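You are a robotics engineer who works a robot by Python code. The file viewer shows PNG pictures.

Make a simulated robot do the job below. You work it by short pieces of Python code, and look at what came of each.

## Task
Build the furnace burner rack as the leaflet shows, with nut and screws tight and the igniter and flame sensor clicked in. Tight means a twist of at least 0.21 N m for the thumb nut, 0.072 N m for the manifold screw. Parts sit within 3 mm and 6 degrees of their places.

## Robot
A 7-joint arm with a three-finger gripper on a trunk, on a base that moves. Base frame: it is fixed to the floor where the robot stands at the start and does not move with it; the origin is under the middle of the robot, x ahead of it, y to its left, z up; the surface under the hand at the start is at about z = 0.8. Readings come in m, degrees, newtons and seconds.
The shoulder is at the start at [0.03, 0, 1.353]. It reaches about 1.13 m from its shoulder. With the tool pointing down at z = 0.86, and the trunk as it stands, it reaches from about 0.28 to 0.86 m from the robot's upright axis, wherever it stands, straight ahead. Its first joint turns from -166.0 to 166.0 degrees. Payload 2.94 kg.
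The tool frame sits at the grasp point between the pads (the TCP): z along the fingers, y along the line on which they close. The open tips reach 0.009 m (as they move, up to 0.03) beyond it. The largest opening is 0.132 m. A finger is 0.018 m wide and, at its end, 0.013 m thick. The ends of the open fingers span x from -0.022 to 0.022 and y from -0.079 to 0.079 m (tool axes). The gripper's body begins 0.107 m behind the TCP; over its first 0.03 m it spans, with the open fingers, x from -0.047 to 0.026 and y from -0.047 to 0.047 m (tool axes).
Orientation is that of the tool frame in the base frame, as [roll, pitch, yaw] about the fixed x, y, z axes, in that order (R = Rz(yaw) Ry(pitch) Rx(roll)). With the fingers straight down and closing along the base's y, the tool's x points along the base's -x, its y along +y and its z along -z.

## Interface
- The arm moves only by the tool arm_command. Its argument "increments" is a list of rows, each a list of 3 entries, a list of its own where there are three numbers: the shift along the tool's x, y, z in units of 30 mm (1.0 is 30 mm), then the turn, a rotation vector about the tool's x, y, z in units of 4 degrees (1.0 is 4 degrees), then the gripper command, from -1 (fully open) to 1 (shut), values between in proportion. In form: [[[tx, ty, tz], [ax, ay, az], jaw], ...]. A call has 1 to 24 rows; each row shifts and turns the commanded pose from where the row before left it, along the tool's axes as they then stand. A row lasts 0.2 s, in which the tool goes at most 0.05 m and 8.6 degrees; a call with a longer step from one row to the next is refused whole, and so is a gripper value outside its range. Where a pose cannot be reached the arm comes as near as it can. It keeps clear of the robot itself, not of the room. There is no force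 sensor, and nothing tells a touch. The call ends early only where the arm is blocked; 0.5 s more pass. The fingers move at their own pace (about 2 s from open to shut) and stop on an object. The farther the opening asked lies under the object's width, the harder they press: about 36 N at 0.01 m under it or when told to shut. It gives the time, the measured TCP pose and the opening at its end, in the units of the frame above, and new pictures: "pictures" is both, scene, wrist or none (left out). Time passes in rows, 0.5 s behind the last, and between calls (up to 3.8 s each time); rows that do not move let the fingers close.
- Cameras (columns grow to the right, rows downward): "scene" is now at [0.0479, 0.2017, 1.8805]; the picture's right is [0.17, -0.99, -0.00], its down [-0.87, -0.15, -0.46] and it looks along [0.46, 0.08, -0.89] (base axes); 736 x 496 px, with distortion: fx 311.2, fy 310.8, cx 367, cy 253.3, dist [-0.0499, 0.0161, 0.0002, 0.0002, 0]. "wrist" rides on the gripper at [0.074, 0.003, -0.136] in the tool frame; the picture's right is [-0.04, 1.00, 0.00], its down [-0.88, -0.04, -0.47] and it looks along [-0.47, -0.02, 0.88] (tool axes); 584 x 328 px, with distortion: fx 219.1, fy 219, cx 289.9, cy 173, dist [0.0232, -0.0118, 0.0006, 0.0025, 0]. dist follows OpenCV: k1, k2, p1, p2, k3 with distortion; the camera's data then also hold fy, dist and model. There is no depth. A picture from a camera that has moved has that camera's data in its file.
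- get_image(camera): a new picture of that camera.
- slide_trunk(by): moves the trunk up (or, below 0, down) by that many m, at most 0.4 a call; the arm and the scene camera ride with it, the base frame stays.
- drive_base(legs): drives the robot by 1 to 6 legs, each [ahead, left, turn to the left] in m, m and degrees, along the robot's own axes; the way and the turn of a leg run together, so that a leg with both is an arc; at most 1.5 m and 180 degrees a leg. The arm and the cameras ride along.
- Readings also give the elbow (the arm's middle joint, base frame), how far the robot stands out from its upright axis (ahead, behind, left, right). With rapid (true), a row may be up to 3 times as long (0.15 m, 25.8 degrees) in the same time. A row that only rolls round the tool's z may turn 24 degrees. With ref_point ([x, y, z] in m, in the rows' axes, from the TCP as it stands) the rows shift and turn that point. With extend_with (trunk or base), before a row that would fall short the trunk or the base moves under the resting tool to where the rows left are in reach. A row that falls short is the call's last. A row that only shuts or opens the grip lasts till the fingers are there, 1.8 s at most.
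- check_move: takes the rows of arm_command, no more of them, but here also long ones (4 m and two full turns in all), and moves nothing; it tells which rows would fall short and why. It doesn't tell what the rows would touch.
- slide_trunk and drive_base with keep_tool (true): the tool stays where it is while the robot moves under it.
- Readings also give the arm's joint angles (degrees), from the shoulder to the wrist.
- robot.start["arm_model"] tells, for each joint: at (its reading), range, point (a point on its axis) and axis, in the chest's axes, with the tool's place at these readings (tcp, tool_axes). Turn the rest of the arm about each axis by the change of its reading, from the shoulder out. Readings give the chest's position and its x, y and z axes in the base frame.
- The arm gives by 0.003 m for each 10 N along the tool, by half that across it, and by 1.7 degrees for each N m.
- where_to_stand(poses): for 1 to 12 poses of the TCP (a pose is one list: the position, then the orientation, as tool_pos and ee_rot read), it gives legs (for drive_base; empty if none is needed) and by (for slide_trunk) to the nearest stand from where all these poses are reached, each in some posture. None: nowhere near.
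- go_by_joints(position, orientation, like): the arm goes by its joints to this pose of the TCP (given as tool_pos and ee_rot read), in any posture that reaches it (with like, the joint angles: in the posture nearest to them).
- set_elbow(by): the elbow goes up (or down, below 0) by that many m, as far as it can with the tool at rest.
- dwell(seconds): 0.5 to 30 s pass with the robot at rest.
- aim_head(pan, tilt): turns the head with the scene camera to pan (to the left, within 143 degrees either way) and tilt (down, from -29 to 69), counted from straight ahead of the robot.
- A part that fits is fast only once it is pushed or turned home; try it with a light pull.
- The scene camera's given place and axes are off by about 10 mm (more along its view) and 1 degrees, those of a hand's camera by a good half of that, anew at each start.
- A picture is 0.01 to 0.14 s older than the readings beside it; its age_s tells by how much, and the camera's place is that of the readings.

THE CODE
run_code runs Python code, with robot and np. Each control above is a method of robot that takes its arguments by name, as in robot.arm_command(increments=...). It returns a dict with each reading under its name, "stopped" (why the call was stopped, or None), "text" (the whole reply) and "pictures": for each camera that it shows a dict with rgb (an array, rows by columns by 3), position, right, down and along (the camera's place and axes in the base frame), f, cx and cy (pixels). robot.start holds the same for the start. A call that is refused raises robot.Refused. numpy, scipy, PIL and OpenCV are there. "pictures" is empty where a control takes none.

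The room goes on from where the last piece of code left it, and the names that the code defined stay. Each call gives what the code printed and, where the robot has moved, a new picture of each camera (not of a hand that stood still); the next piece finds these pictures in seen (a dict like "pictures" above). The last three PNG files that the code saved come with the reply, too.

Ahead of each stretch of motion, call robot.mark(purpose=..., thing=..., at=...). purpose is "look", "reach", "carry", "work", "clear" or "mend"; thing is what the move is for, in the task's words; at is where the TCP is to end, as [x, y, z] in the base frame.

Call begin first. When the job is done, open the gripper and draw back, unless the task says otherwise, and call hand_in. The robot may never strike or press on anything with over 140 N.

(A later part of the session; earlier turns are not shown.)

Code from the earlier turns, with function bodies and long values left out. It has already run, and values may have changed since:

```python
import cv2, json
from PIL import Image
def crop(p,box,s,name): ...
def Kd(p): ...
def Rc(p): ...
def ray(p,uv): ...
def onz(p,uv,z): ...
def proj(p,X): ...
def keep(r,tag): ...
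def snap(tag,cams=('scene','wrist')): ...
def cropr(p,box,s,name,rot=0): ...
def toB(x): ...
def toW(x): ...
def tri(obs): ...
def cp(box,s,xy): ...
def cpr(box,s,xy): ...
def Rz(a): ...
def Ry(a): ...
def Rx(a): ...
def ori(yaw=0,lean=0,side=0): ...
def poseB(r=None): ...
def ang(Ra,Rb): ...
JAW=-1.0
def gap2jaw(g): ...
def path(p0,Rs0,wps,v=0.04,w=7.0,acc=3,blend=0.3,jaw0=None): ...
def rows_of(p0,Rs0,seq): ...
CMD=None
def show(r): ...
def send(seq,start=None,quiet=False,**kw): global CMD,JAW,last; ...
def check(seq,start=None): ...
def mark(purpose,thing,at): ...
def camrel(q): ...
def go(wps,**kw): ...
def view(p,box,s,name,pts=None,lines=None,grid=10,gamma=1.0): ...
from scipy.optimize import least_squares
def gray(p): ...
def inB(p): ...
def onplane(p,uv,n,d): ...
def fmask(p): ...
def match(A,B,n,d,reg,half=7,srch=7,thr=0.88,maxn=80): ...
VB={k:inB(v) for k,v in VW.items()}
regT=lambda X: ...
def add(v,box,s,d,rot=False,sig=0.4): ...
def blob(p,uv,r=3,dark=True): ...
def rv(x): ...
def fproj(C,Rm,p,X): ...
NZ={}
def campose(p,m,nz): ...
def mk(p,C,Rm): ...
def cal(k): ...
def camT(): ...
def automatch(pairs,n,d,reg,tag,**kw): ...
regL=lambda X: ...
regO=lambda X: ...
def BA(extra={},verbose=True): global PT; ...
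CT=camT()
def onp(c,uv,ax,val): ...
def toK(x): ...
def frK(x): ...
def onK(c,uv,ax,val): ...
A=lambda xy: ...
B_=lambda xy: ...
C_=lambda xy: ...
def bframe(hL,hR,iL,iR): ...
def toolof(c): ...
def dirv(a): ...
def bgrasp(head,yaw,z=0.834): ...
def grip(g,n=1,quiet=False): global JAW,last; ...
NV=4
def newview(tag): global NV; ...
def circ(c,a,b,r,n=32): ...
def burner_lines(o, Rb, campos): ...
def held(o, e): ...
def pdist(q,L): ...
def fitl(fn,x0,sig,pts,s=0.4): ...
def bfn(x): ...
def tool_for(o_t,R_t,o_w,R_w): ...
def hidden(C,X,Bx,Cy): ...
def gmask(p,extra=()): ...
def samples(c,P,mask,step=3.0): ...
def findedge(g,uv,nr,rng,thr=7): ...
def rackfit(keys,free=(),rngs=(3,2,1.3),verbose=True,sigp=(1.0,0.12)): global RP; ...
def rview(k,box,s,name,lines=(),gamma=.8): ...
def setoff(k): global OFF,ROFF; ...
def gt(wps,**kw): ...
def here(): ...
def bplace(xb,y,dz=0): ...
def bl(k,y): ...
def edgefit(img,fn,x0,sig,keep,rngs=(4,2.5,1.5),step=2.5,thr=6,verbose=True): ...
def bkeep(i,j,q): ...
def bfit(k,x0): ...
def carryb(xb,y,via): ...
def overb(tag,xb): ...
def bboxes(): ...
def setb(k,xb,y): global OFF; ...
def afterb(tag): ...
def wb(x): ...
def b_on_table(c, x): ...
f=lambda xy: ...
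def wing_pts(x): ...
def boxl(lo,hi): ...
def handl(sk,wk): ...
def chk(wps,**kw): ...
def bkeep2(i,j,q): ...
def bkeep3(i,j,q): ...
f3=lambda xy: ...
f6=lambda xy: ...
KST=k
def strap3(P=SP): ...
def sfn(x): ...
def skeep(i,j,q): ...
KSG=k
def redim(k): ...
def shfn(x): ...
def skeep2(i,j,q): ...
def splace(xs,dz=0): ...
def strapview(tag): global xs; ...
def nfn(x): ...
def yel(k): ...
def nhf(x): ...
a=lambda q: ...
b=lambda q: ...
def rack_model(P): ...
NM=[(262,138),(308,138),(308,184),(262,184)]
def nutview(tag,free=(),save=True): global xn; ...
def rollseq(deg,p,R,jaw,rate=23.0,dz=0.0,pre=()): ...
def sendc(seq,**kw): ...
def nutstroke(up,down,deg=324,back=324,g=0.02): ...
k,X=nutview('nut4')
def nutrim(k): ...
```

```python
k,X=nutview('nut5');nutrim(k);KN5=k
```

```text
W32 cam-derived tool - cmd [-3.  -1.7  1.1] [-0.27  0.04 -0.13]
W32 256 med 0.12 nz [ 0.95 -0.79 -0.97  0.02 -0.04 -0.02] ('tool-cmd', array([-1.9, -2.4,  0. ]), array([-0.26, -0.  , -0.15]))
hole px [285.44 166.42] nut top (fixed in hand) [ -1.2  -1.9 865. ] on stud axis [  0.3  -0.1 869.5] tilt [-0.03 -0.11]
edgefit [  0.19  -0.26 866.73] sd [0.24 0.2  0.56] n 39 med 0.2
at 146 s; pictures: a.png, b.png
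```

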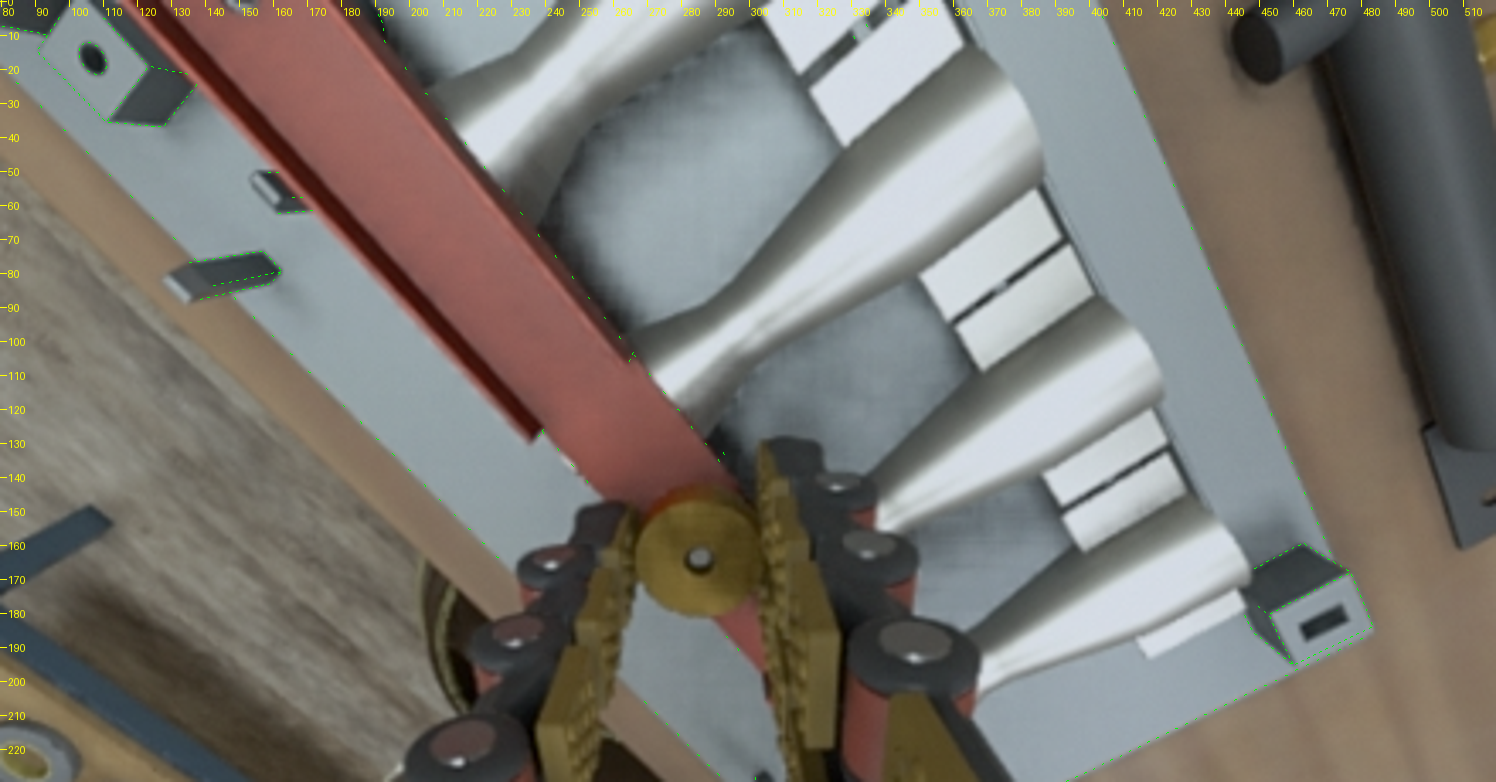

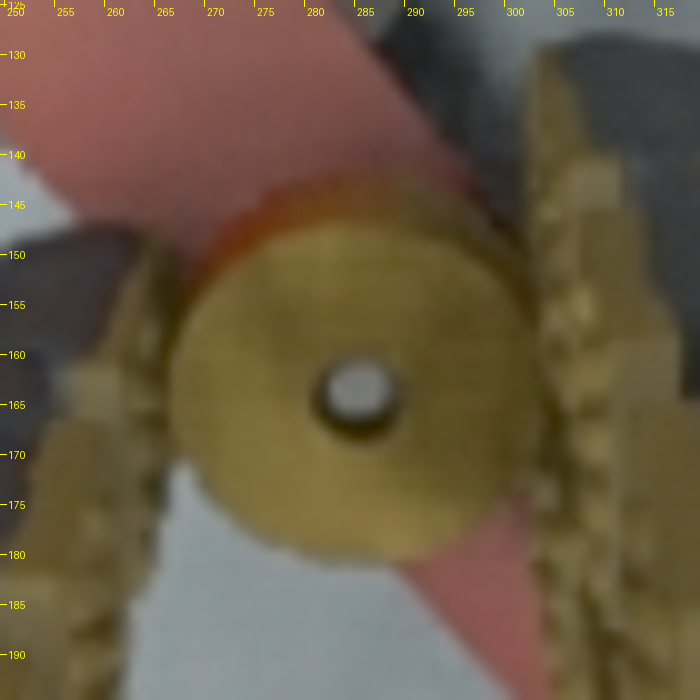

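```python
def nutdepth(k):
    g=gray(VB[k]);c=cal(k)
    s=blob(c,(285.3,162.5),3,dark=False)
    # rim in the tool frame at fixed depth, far and near arcs
    fn=lambda x:[proj(CT,circ((x[0]/1000,x[1]/1000,.0167),[1,0,0],[0,1,0],x[2]/1000))]
    rg=VB[k]['rgb'].astype(np.float32);im=(rg[...,1]-rg[...,2])*2
    x=edgefit(im,fn,np.array([-1,-.3,13.9]),[2,1,.3],lambda i,j,q:270<q[0]<299 and q[1]>165,rngs=(2.5,1.5),step=1,thr=4,verbose=False)
    x2=edgefit(g,fn,np.array([-1,-.3,13.9]),[2,1,.05],lambda i,j,q:270<q[0]<299 and q[1]>165,rngs=(2.5,1.5),step=1,thr=4,verbose=False)
    x3=edgefit(im,fn,np.array([-1,-.3,13.9]),[2,1,.05],lambda i,j,q:270<q[0]<299 and q[1]>165,rngs=(2.5,1.5),step=1,thr=4,verbose=False)
    u2=proj(CT,(x2[0]/1000,x2[1]/1000,.0167));u3=proj(CT,(x3[0]/1000,x3[1]/1000,.0167))
    print(k,'stud px',s.round(2),'pred',proj(c,frK([.0001,0,.8646])).round(2),'rim centre',u2.round(2),u3.round(2),'diff',(u2-s).round(2),(u3-s).round(2))
for kk in('W29','W30','W31','W32'):nutdepth(kk)
ims=[view(VB[kk],(262,138,308,184),10,None,grid=0,gamma=.7) for kk in('W30','W31','W32')]
im=Image.new('RGB',(460*3,460));[im.paste(q,(460*i,0)) for i,q in enumerate(ims)];im.save('a.png')
```

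```text
W29 stud px [281.87 155.08] pred [285.15 160.64] rim centre [285.2  163.03] [285.08 162.43] diff [3.32 7.95] [3.21 7.35]
W30 stud px [284.89 161.38] pred [285.21 161.21] rim centre [284.99 163.16] [285.44 162.97] diff [0.1  1.78] [0.55 1.59]
W31 stud px [284.99 162.04] pred [284.99 162.16] rim centre [285.14 163.86] [285.5  163.55] diff [0.15 1.82] [0.51 1.51]
W32 stud px [285.34 163.36] pred [285.26 163.32] rim centre [285.42 164.94] [285.66 164.32] diff [0.08 1.57] [0.32 0.96]
at 146 s; pictures: a.png
```

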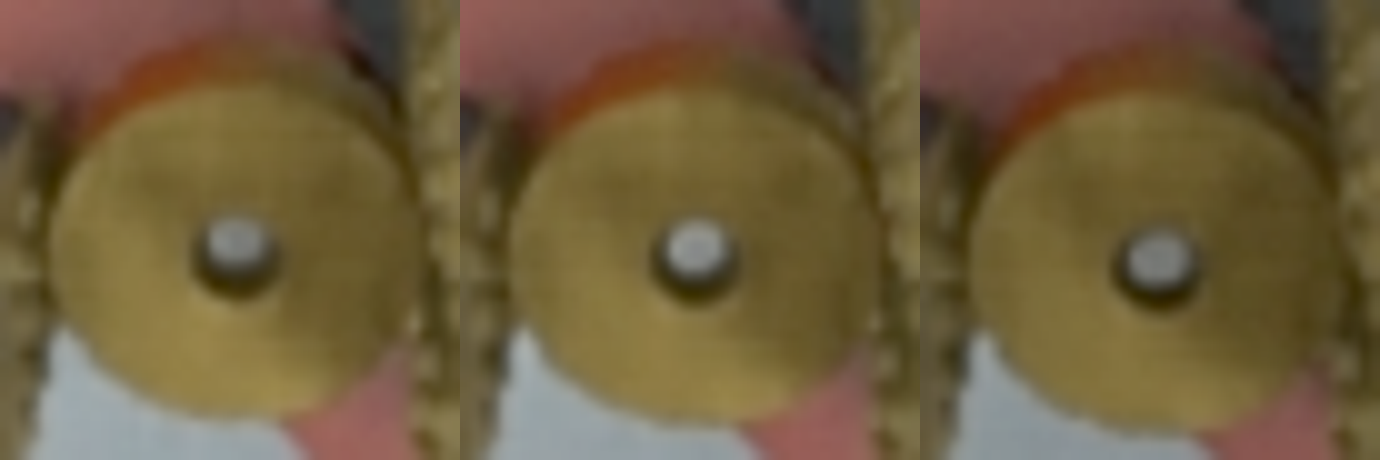

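```python
p=CMD[0].copy();R=CMD[1];jo=gap2jaw(0.033);p2=p+[0,0,0.0035]
seq=rollseq(-324,p2,R,jo,pre=[(p,R,jo),(p2,R,jo)]);seq.append((p2,seq[-1][1],gap2jaw(0.018)))
seq+=[(p2-[0,0,0.0025],seq[-1][1],gap2jaw(0.018))]
r=sendc(seq,pictures='wrist')
def addview(r,tag):
    global NV
    NV+=1;k=f'W{NV}';q=dict(r['pictures']['wrist']);q.update(cam='wrist',tag=tag,tool_pos=r['tool_pos'],ee_rot=r['ee_rot'],gap=r['finger_gap'],joints=r['joint angles']);VB[k]=inB(q);VB[k]['cmd']=(CMD[0].copy(),CMD[1].copy());return k
kB=addview(r,'nutB')
r=sendc(rollseq(108,CMD[0].copy(),CMD[1],JAW,rate=10),pictures='wrist');kC=addview(r,'nutC')
for kk in(kB,kC):
    VB[kk]['mask']=[NM];VB[kk]['xbox']=bboxes();rackfit([kk],rngs=(4,3,2,1.3),sigp=(1.5,.15));nutdepth(kk);nutrim(kk)
ims=[view(VB[kk],(255,125,315,190),10,None,grid=0,gamma=.7) for kk in(kB,kC)]
im=Image.new('RGB',(1200,650));[im.paste(q,(600*i,0)) for i,q in enumerate(ims)];im.save('a.png')
```

```text
t=152.3 p=[0.5104 0.44   0.8861] yaw=-161.7 lean=0.1 side=0.1 gap=0.0268 J=[-17.0, 1.2, 35.2, 105.1, 0.0, 38.6, -161.4] stop=None err_mm=[-2.8  0.3  3.5] err_deg=[-0.28  0.03  0.22]
t=155.1 p=[0.5119 0.4375 0.8846] yaw=90.4 lean=-0.5 side=0.1 gap=0.0268 J=[-17.2, 1.4, 35.1, 105.0, -0.6, 38.7, -52.7] stop=None err_mm=[-1.4 -2.1  2. ] err_deg=[-0.65  0.07  0.32]
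W33 322 med 0.15 nz [ 1.78 -1.47  0.52  0.05  0.02 -0.  ] ('tool-cmd', array([-1.5, -2.4,  3.1]), array([-0.28, -0.07,  0.15]))
W33 stud px [285.85 155.97] pred [285.41 161.62] rim centre [285.65 162.16] [285.92 161.69] diff [-0.19  6.18] [0.07 5.71]
edgefit [ -0.11  -0.31 865.84] sd [0.27 0.13 0.51] n 45 med 0.23
W34 94 med 0.11 nz [ 0.84  0.13  0.79 -0.04 -0.02  0.12] ('tool-cmd', array([-2.4, -2.7,  2.6]), array([-0.73,  0.02,  0.2 ]))
W34 stud px [285.7  161.59] pred [285.64 161.47] rim centre [285.54 162.23] [285.55 162.84] diff [-0.16  0.64] [-0.15  1.25]
edgefit [  0.08   0.47 865.77] sd [0.11 0.22 0.49] n 45 med 0.16
at 155 s; pictures: scene, wrist, a.png
```

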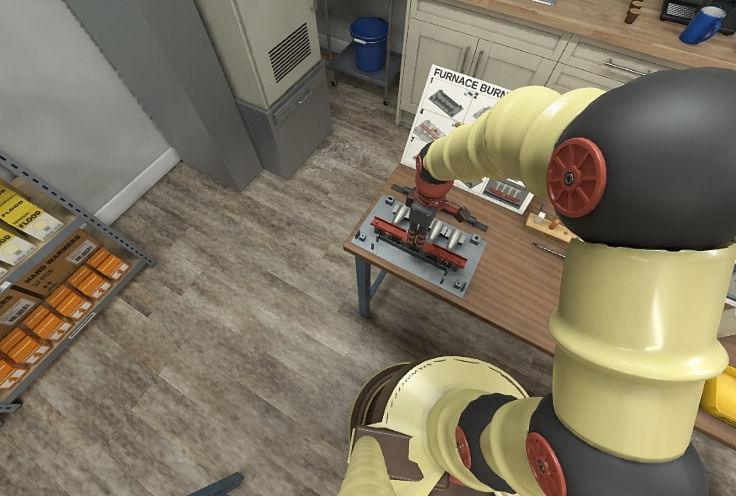

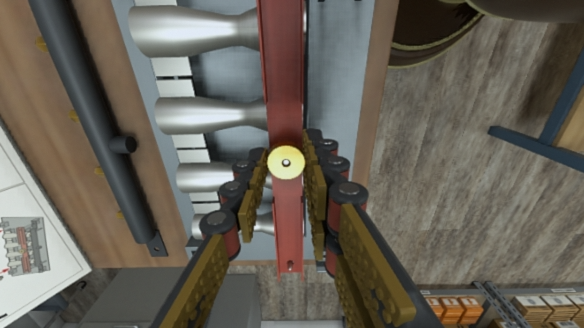

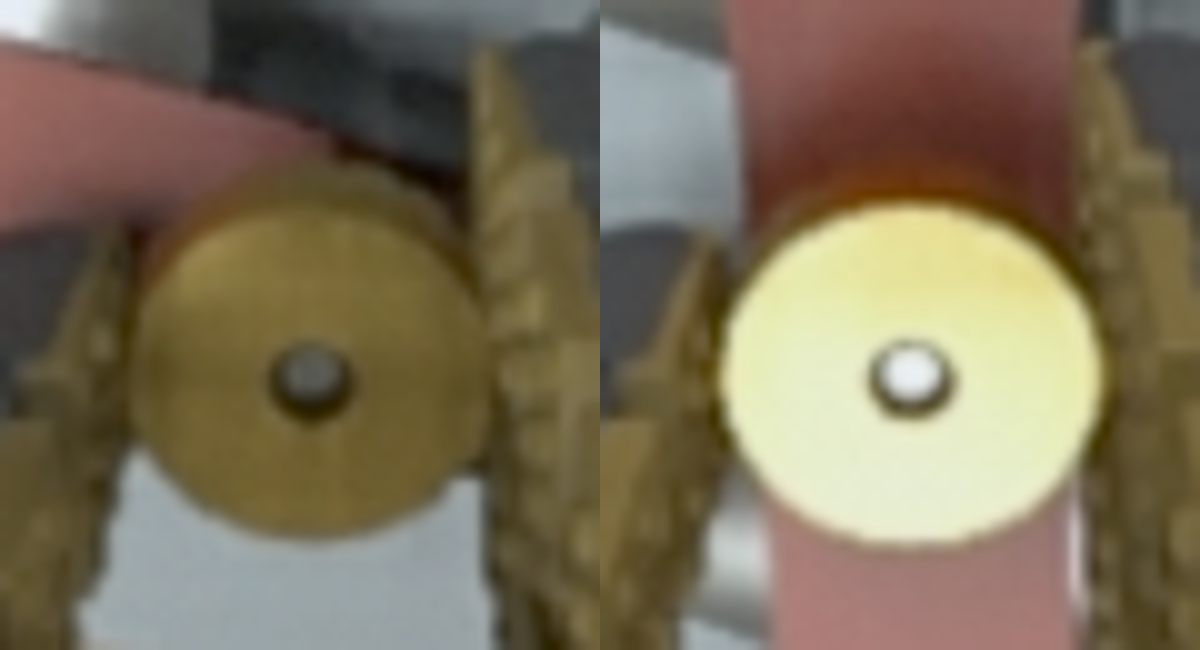

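```python
def nutpic(r,tag):
    kk=addview(r,tag);VB[kk]['mask']=[NM];VB[kk]['xbox']=bboxes();rackfit([kk],rngs=(4,3,2,1.3),sigp=(1.5,.15));nutdepth(kk);nutrim(kk);return kk
r=sendc(rollseq(108,CMD[0].copy(),CMD[1],JAW,rate=16),pictures='wrist');kD=nutpic(r,'nutD')
```

```text
t=157.1 p=[0.5108 0.4376 0.8842] yaw=-17.8 lean=-0.1 side=-0.3 gap=0.0268 J=[-16.9, 1.2, 35.2, 105.2, 0.0, 38.5, 54.6] stop=None err_mm=[-2.4 -2.   1.6] err_deg=[-0.41  0.15  0.12]
W35 544 med 0.13 nz [ 0.8  -0.56  0.22  0.07  0.   -0.  ] ('tool-cmd', array([-2.3, -2.1,  1.9]), array([-0.31,  0.22,  0.19]))
W35 stud px [286.28 161.81] pred [285.34 161.57] rim centre [285.72 162.01] [285.52 161.64] diff [-0.57  0.2 ] [-0.76 -0.17]
edgefit [  0.09   0.11 865.87] sd [0.28 0.21 0.57] n 37 med 0.26
at 157 s; pictures: scene, wrist
```

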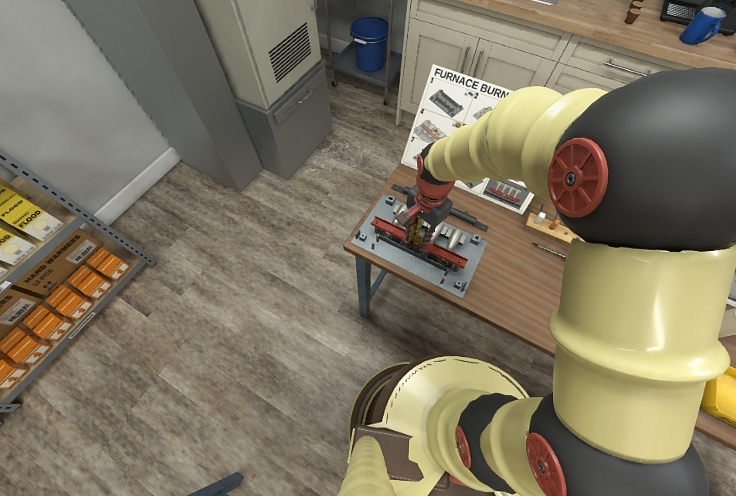

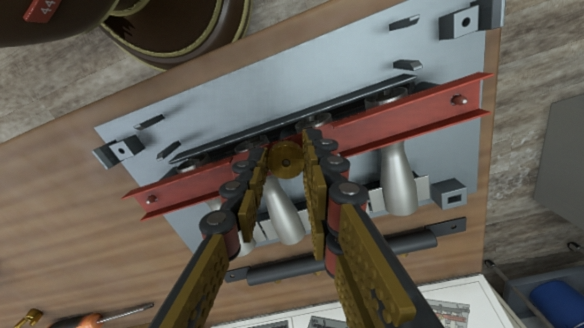

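```python
p=CMD[0]+[0,0,-0.001]
r=sendc(rollseq(108,p,CMD[1],JAW,rate=16,pre=[(p,CMD[1],JAW)]),pictures='wrist');kE=nutpic(r,'nutE')
ims=[view(VB[kk],(262,138,308,184),10,None,grid=0,gamma=.7) for kk in('W31','W32',kE)]
im=Image.new('RGB',(460*3,460));[im.paste(q,(460*i,0)) for i,q in enumerate(ims)];im.save('a.png')
```

```text
t=159.2 p=[0.5113 0.4381 0.8833] yaw=-125.8 lean=0.4 side=-0.3 gap=0.0268 J=[-16.9, 1.3, 35.3, 105.0, 0.3, 38.6, 162.4] stop=None err_mm=[-1.9 -1.5  1.7] err_deg=[-0.3   0.45  0.12]
W36 258 med 0.13 nz [ 0.41 -0.17  0.68 -0.02 -0.1  -0.06] ('tool-cmd', array([-1.8, -2.2,  2.6]), array([-0.2 ,  0.2 ,  0.07]))
W36 stud px [285.56 161.95] pred [285.45 162.02] rim centre [285.55 162.21] [285.84 161.91] diff [-0.01  0.26] [ 0.28 -0.04]
edgefit [  0.18  -0.27 865.59] sd [0.24 0.2  0.59] n 42 med 0.25
at 159 s; pictures: scene, wrist, a.png
```

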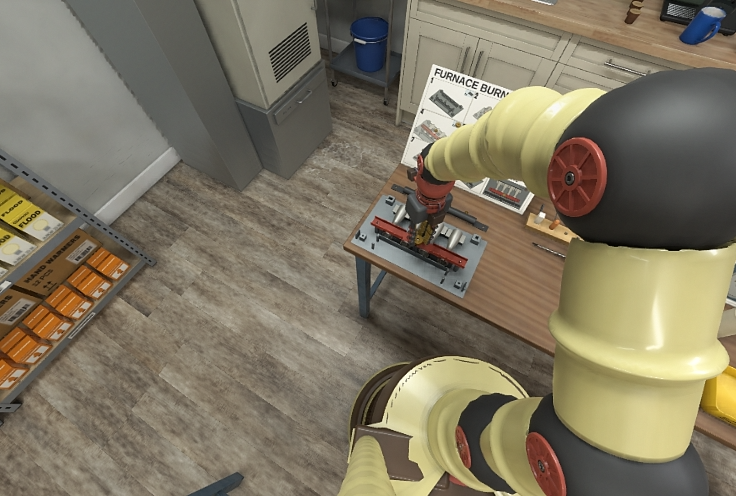

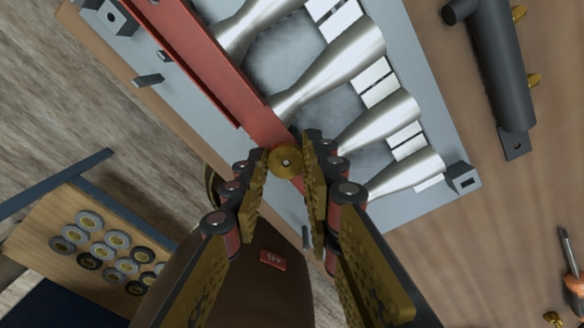

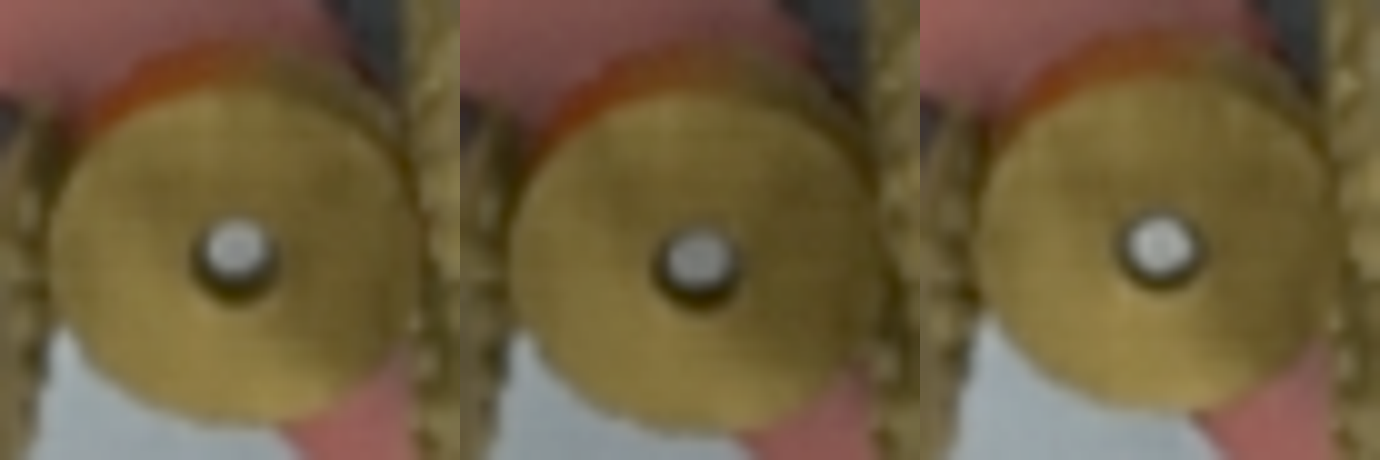

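```python
p=CMD[0]+[0,0,0.0013];R=CMD[1];jo=gap2jaw(0.033);jc=gap2jaw(0.018)
seq=rollseq(-324,p,R,jo,pre=[(p,R,JAW),(p,R,jo)]);seq.append((p,seq[-1][1],jc));seq+=[(p-[0,0,0.0025],seq[-1][1],jc)]
r=sendc(seq,pictures='wrist');kB=nutpic(r,'nutF')
r=sendc(rollseq(198,CMD[0].copy(),CMD[1],JAW,rate=16),pictures='wrist');kC=nutpic(r,'nutG')
```

```text
t=164.7 p=[0.5116 0.438  0.8831] yaw=-162.0 lean=0.4 side=-0.3 gap=0.0268 J=[-16.8, 1.3, 35.4, 105.1, 0.7, 38.3, -161.9] stop=None err_mm=[-1.6 -1.6  2.7] err_deg=[ 0.01  0.44 -0.08]
W37 321 med 0.16 nz [ 1.11 -1.24  0.41  0.03 -0.07 -0.06] ('tool-cmd', array([-1.7, -2.7,  2.6]), array([-0.03,  0.28, -0.11]))
W37 stud px [285.4  162.55] pred [285.29 162.72] rim centre [285.52 162.92] [285.42 162.43] diff [0.12 0.37] [ 0.03 -0.12]
edgefit [ -0.16  -0.27 864.93] sd [0.26 0.13 0.5 ] n 44 med 0.25
t=167.9 p=[0.5105 0.4374 0.8826] yaw=0.6 lean=-0.3 side=-0.5 gap=0.0268 J=[-17.0, 1.5, 35.4, 104.9, -0.1, 38.5, 36.5] stop=None err_mm=[-2.8 -2.2  2.2] err_deg=[-0.65  0.26  0.52]
W38 583 med 0.15 nz [ 1.22 -0.21 -0.18  0.06  0.09  0.01] ('tool-cmd', array([-2.2, -2.2,  1.3]), array([-0.44,  0.4 ,  0.53]))
W38 stud px [285.61 163.37] pred [285.45 162.98] rim centre [285.5 163.4] [285.74 162.74] diff [-0.11  0.03] [ 0.13 -0.63]
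edgefit [  0.06   0.01 865.18] sd [0.28 0.15 0.52] n 35 med 0.14
at 168 s; pictures: scene, wrist
```

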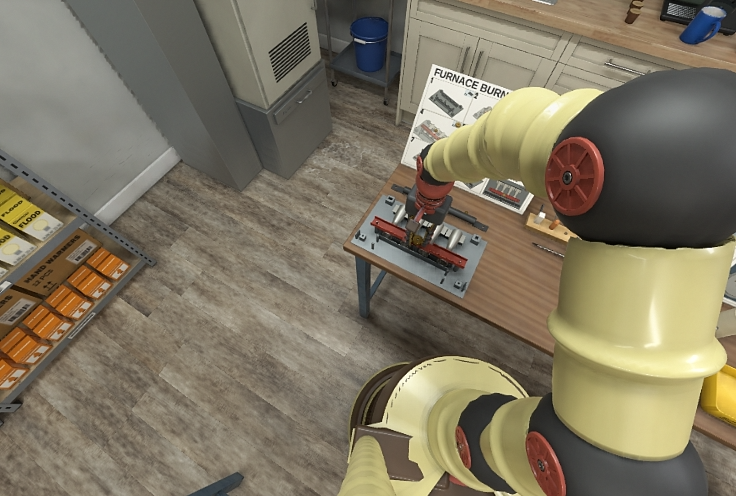

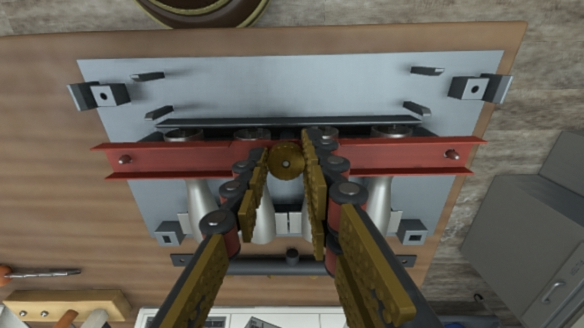

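```python
p=CMD[0]+[0,0,0.0035]
r=sendc([(CMD[0]+[0,0,0.002],CMD[1],JAW),(p,CMD[1],JAW)],pictures='wrist');kD=nutpic(r,'nutH')
r=sendc(rollseq(40,p,CMD[1],JAW,rate=8),pictures='wrist');kE=nutpic(r,'nutI')
ims=[view(VB[kk],(255,125,315,190),8,None,grid=0,gamma=.6) for kk in(kC,kD,kE)]
im=Image.new('RGB',(480*3,520));[im.paste(q,(480*i,0)) for i,q in enumerate(ims)];im.save('a.png')
```

```text
t=168.3 p=[0.5104 0.4374 0.8826] yaw=0.5 lean=-0.3 side=-0.4 gap=0.0268 J=[-17.0, 1.4, 35.4, 105.0, -0.2, 38.4, 36.6] stop=None err_mm=[-2.8 -2.3 -1.3] err_deg=[-0.55  0.27  0.42]
W39 595 med 0.15 nz [ 1.14 -0.1  -0.21  0.03  0.08 -0.04] ('tool-cmd', array([-2.2, -2.3, -2.2]), array([-0.47,  0.37,  0.4 ]))
W39 stud px [285.69 163.37] pred [285.48 162.99] rim centre [285.6  163.36] [285.59 162.77] diff [-0.09 -0.01] [-0.11 -0.59]
edgefit [  0.07   0.04 865.09] sd [0.28 0.15 0.51] n 38 med 0.09
t=169.9 p=[0.5108 0.4375 0.8834] yaw=-39.8 lean=0.2 side=-0.2 gap=0.0268 J=[-17.0, 1.1, 35.4, 105.2, -0.1, 38.3, 76.8] stop=None err_mm=[-2.4 -2.2 -0.5] err_deg=[-0.43 -0.06  0.12]
W40 257 med 0.29 nz [-0.8  -1.32  1.5   0.2   0.02 -0.  ] ('tool-cmd', array([-5.2, -2.3, -0.3]), array([-0.17,  0.07,  0.04]))
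W40 stud px [285.17 162.23] pred [288.14 164.61] rim centre [285.44 162.16] [285.06 161.98] diff [ 0.27 -0.07] [-0.11 -0.25]
edgefit [ -0.     0.01 864.96] sd [0.28 0.28 0.89] n 24 med 0.5
at 170 s; pictures: scene, wrist, a.png
```

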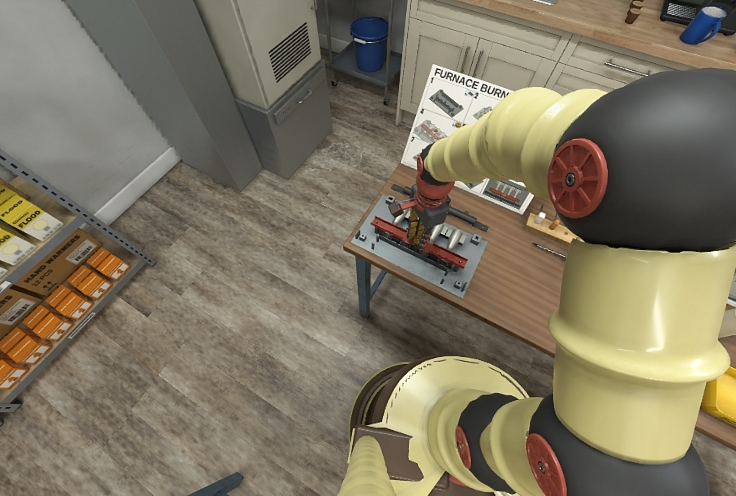

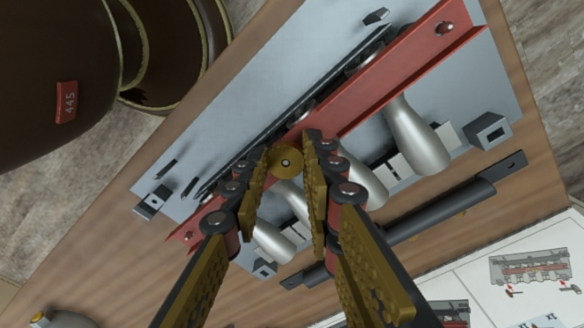

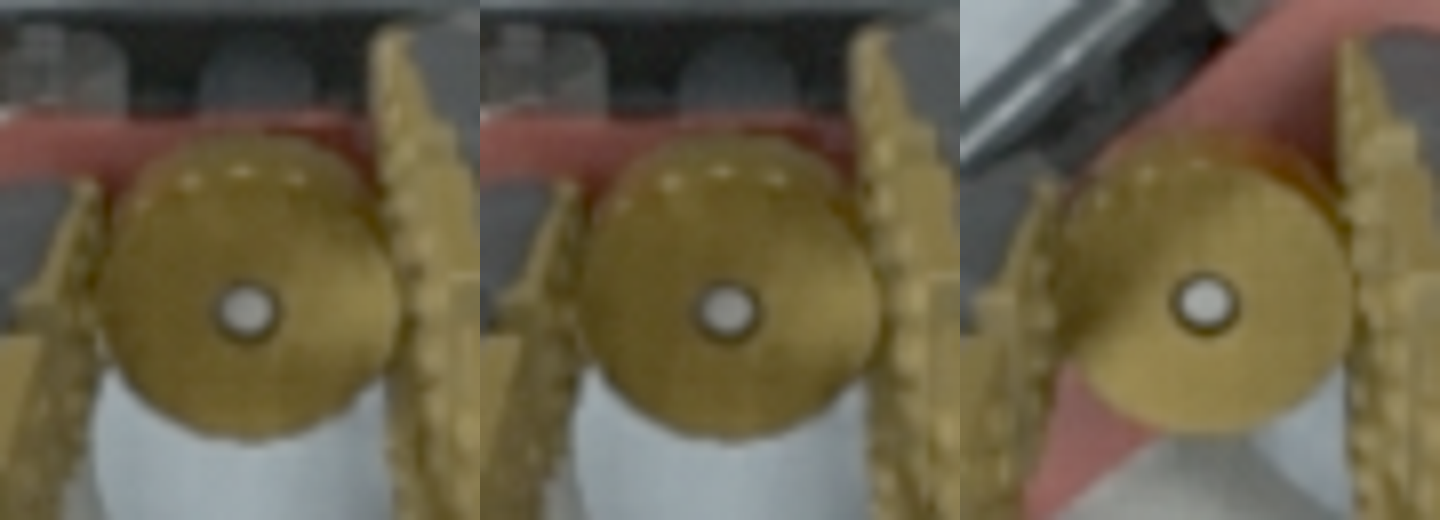

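```python
def refit(kk,init=(1.2,-0.5,0,0,0,0),rngs=(2,1.5,1.2)):
    NZ[kk]=np.array(init,float);rackfit([kk],rngs=rngs,sigp=(1.5,.15))
refit('W40');nutdepth('W40')
p=CMD[0]-[0,0,0.004]
r=sendc([(CMD[0].copy(),CMD[1],1.0),(CMD[0]-[0,0,0.002],CMD[1],1.0),(p,CMD[1],1.0)],pictures='wrist');kD=addview(r,'nutJ')
r=sendc(rollseq(16,p,CMD[1],JAW,rate=6),pictures='wrist');kE=addview(r,'nutK')
for kk in(kD,kE):
    VB[kk]['mask']=[NM];VB[kk]['xbox']=bboxes();refit(kk);nutdepth(kk)
ims=[view(VB[kk],(255,125,315,190),8,None,grid=0,gamma=.6) for kk in('W40',kD,kE)]
im=Image.new('RGB',(480*3,520));[im.paste(q,(480*i,0)) for i,q in enumerate(ims)];im.save('a.png')
```

```text
W40 429 med 0.13 nz [ 1.98 -0.65  0.97  0.04 -0.05  0.18] ('tool-cmd', array([-2.1, -1.8, -0.6]), array([-0.33,  0.  ,  0.22]))
W40 stud px [285.17 162.23] pred [284.88 162.33] rim centre [285.44 162.16] [285.06 161.98] diff [ 0.27 -0.07] [-0.11 -0.25]
t=170.6 p=[0.5108 0.4375 0.8834] yaw=-40.0 lean=0.1 side=-0.2 gap=0.0268 J=[-17.0, 1.3, 35.4, 105.1, -0.2, 38.3, 77.1] stop=None err_mm=[-2.4 -2.2  3.5] err_deg=[-0.37  0.02 -0.08]
t=171.8 p=[0.5112 0.4376 0.8833] yaw=-56.0 lean=-0.2 side=-0.5 gap=0.0268 J=[-16.9, 1.6, 35.3, 104.8, 0.4, 38.6, 92.3] stop=None err_mm=[-2.1 -2.   3.4] err_deg=[-0.26  0.49 -0.08]
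W41 430 med 0.12 nz [ 2.02 -0.53  1.    0.04 -0.04  0.11] ('tool-cmd', array([-2.1, -1.8,  3.3]), array([-0.34, -0.03, -0.02]))
W41 stud px [285.07 162.23] pred [284.85 162.38] rim centre [285.38 162.17] [285.03 161.99] diff [ 0.31 -0.06] [-0.04 -0.24]
W42 291 med 0.16 nz [ 1.23 -0.6   0.48  0.04 -0.    0.02] ('tool-cmd', array([-1.8, -2.5,  1.9]), array([-0.33,  0.56,  0.06]))
W42 stud px [285.18 162.97] pred [285.23 162.62] rim centre [285.38 163.03] [285.2  163.02] diff [0.2  0.07] [0.02 0.05]
at 172 s; pictures: scene, wrist, a.png
```

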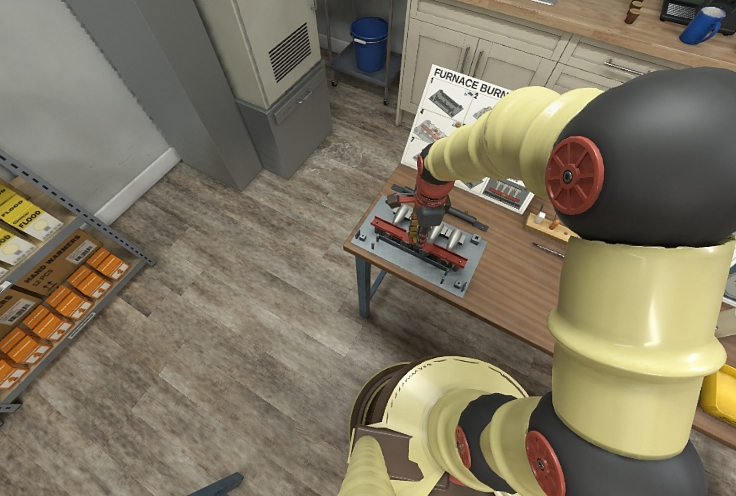

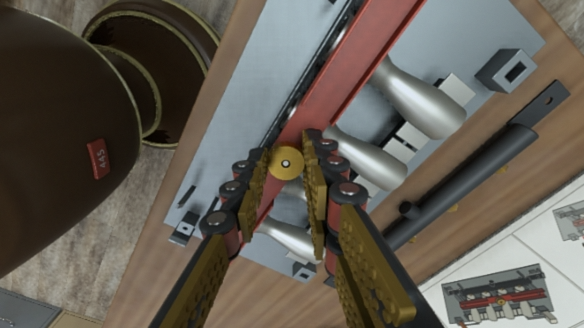

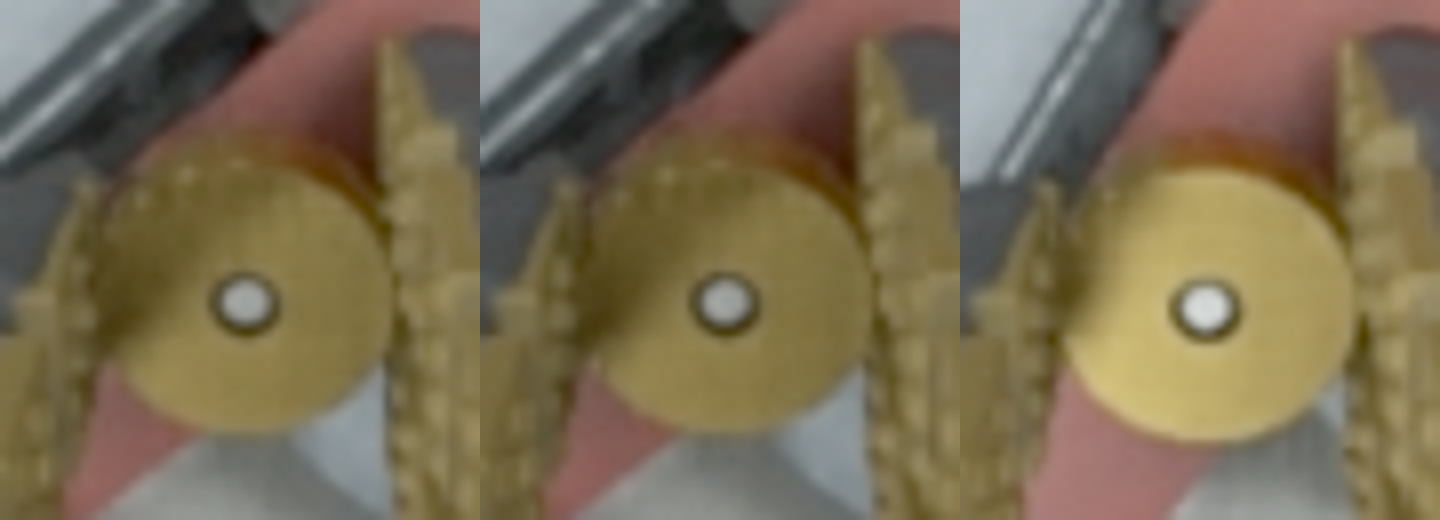

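```python
def relpose(k1,k2):
    """pose change from k1 to k2 by tracking features, depth from the bench plane"""
    c=cal(k1);g1=gray(c).astype(np.uint8);g2=gray(VB[k2]);g2=np.clip((g2-g2.mean())*g1.std()/g2.std()+g1.mean(),0,255).astype(np.uint8)
    m=cv2.erode(gmask(c,c.get('mask',())),np.ones((15,15),np.uint8))
    uv=np.stack(np.meshgrid(np.arange(584),np.arange(328)),-1).reshape(-1,2)[::1];X=onz(c,uv,.82);m&=((X[:,0]>.425)&(X[:,0]<.80)&(X[:,1]<.63)&(X[:,1]>0)).reshape(328,584).astype(np.uint8)
    p1=cv2.goodFeaturesToTrack(g1,150,.02,6,mask=m);p2,st,_=cv2.calcOpticalFlowPyrLK(g1,g2,p1,None,winSize=(13,13),maxLevel=2);ok=st.ravel()>0;p1=p1.reshape(-1,2)[ok];p2=p2.reshape(-1,2)[ok]
    X=onz(c,p1,.82);pt,Rt=toolof(c);C=c['position'];Rm=Rc(c)
    def res(x):
        D=rv(x[3:]);return np.r_[((fproj(pt+x[:3]/1000+D@(C-pt),D@Rm,c,X)-p2)/.15).ravel(),x[:3]/3,x[3:]/1]
    s=least_squares(res,np.zeros(6),loss='soft_l1');return s.x
print(relpose('W38','W39'),relpose('W40','W41'))
p=CMD[0]+[0,0,0.0012];prev=kE;tot=0
for i in range(3):
    r=sendc([(p,CMD[1]@Rz(0.25),JAW),(p,CMD[1]@Rz(0.5),JAW)],pictures='wrist',quiet=True);kk=addview(r,'nutstep');VB[kk]['mask']=[NM];VB[kk]['xbox']=bboxes();refit(kk);print('  step',relpose(prev,kk).round(2),r['joint angles'][-1]);prev=kk
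```

```text
[ 0.0142 -0.052  -0.0001 -0.0226 -0.0089 -0.1352] [ 0.0457  0.0004 -0.0012 -0.0026  0.007  -0.2377]
W43 296 med 0.16 nz [ 1.25 -0.58  0.43  0.02  0.01  0.1 ] ('tool-cmd', array([-1.9, -2.5,  0.7]), array([-0.27,  0.41,  0.22]))
  step [-0.07 -0.04  0.03  0.05 -0.11 -0.34] 92.8
W44 294 med 0.16 nz [ 1.21 -0.56  0.41  0.03 -0.01  0.02] ('tool-cmd', array([-2. , -2.5,  0.6]), array([-0.15,  0.2 ,  0.2 ]))
  step [-0.13 -0.14 -0.09  0.16 -0.25 -0.48] 93.3
W45 298 med 0.16 nz [ 1.   -0.64 -0.05 -0.03  0.    0.13] ('tool-cmd', array([-2. , -2.5,  0.6]), array([-0.14,  0.22,  0.65]))
  step [ 0.03 -0.04 -0.01  0.01  0.01 -0.04] 93.4
at 174 s; pictures: scene, wrist
```

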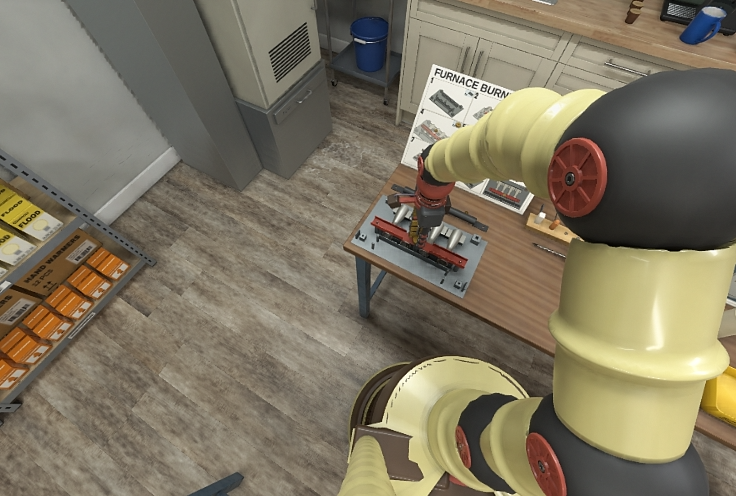

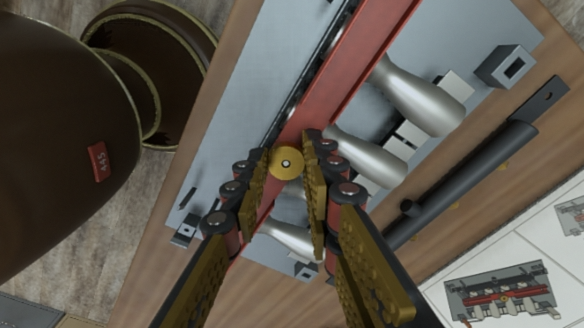

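```python
for i in range(3):
    r=sendc([(p,CMD[1]@Rz(0.25),JAW),(p,CMD[1]@Rz(0.5),JAW)],pictures='wrist',quiet=True);kk=addview(r,'nutstep');VB[kk]['mask']=[NM];VB[kk]['xbox']=bboxes();refit(kk);print('  step',relpose(prev,kk).round(2),r['joint angles'][-1]);prev=kk
```

```text
W46 280 med 0.17 nz [ 0.33 -0.45 -0.27 -0.01  0.02  0.1 ] ('tool-cmd', array([-1.8, -2.7,  0.6]), array([-0.21,  0.39,  0.42]))
  step [ 0.25 -0.07  0.   -0.11  0.16 -0.69] 94.0
W47 281 med 0.15 nz [ 0.42 -0.37 -0.33 -0.03  0.03  0.08] ('tool-cmd', array([-1.9, -2.7,  0.5]), array([-0.11,  0.24,  0.64]))
  step [-0.1  -0.12  0.02  0.13 -0.12 -0.27] 94.3
W48 277 med 0.16 nz [ 0.55 -0.11 -0.48 -0.02  0.02  0.1 ] ('tool-cmd', array([-1.9, -2.5,  0.6]), array([-0.23,  0.34,  0.51]))
  step [ 0.18  0.18  0.25 -0.17  0.19 -0.61] 95.1
at 175 s; pictures: scene, wrist
```

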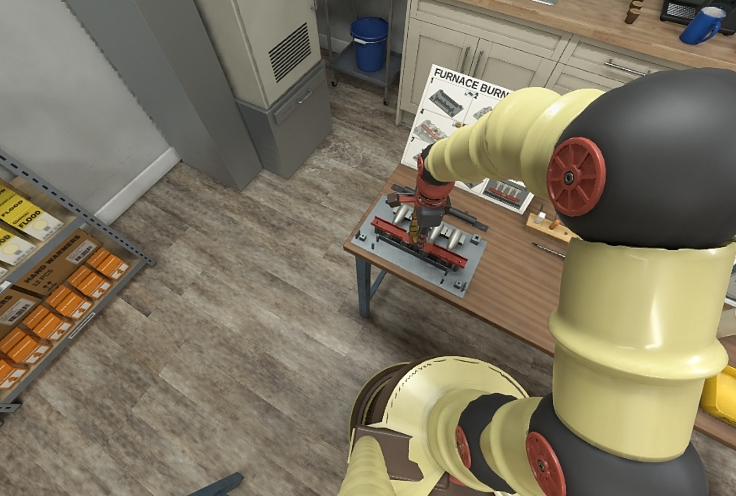

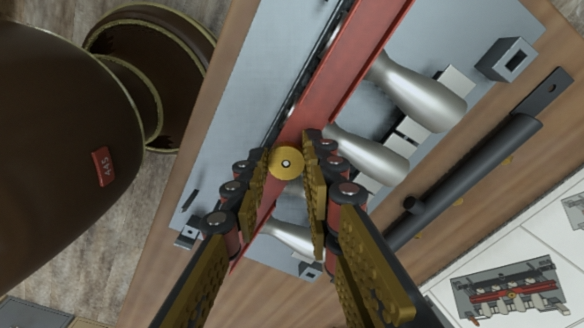

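```python
mark('clear','thumb nut',here()[0]+[0,0,0.04])
r=sendc([(CMD[0].copy(),CMD[1],gap2jaw(0.033))],pictures='wrist');kk=addview(r,'nutopen');VB[kk]['mask']=[NM];VB[kk]['xbox']=bboxes();refit(kk);print('spring back',relpose(prev,kk).round(2));nutdepth(kk)
c18=cal(KST);c19=cal(KSG)
view(VB[KSG],(335,0,450,200),7,'a.png',grid=10,gamma=.55);view(VB['W30'],(425,0,545,175),7,'b.png',grid=10,gamma=.55);view(VB['W22'],(0,0,170,240),5,'c.png',grid=10,gamma=.55)
```

```text
t=176.2 p=[0.5114 0.4394 0.8814] yaw=-58.9 lean=-0.0 side=-0.1 gap=0.0328 J=[-17.0, 1.3, 35.5, 105.2, 0.0, 37.9, 95.8] stop=None err_mm=[-1.8 -0.3  0.3] err_deg=[-0.2   0.05  0.02]
W49 266 med 0.15 nz [ 1.02  0.45 -1.5   0.04 -0.02  0.09] ('tool-cmd', array([-1.1, -1.6,  0.2]), array([-0.19,  0.05,  0.05]))
spring back [ 0.91  1.07 -0.18 -0.04 -0.25 -0.44]
W49 stud px [283.79 163.72] pred [283.55 163.39] rim centre [283.82 163.9 ] [283.73 163.94] diff [0.04 0.18] [-0.05  0.22]
at 176 s; pictures: scene, wrist, a.png, b.png, c.png
```

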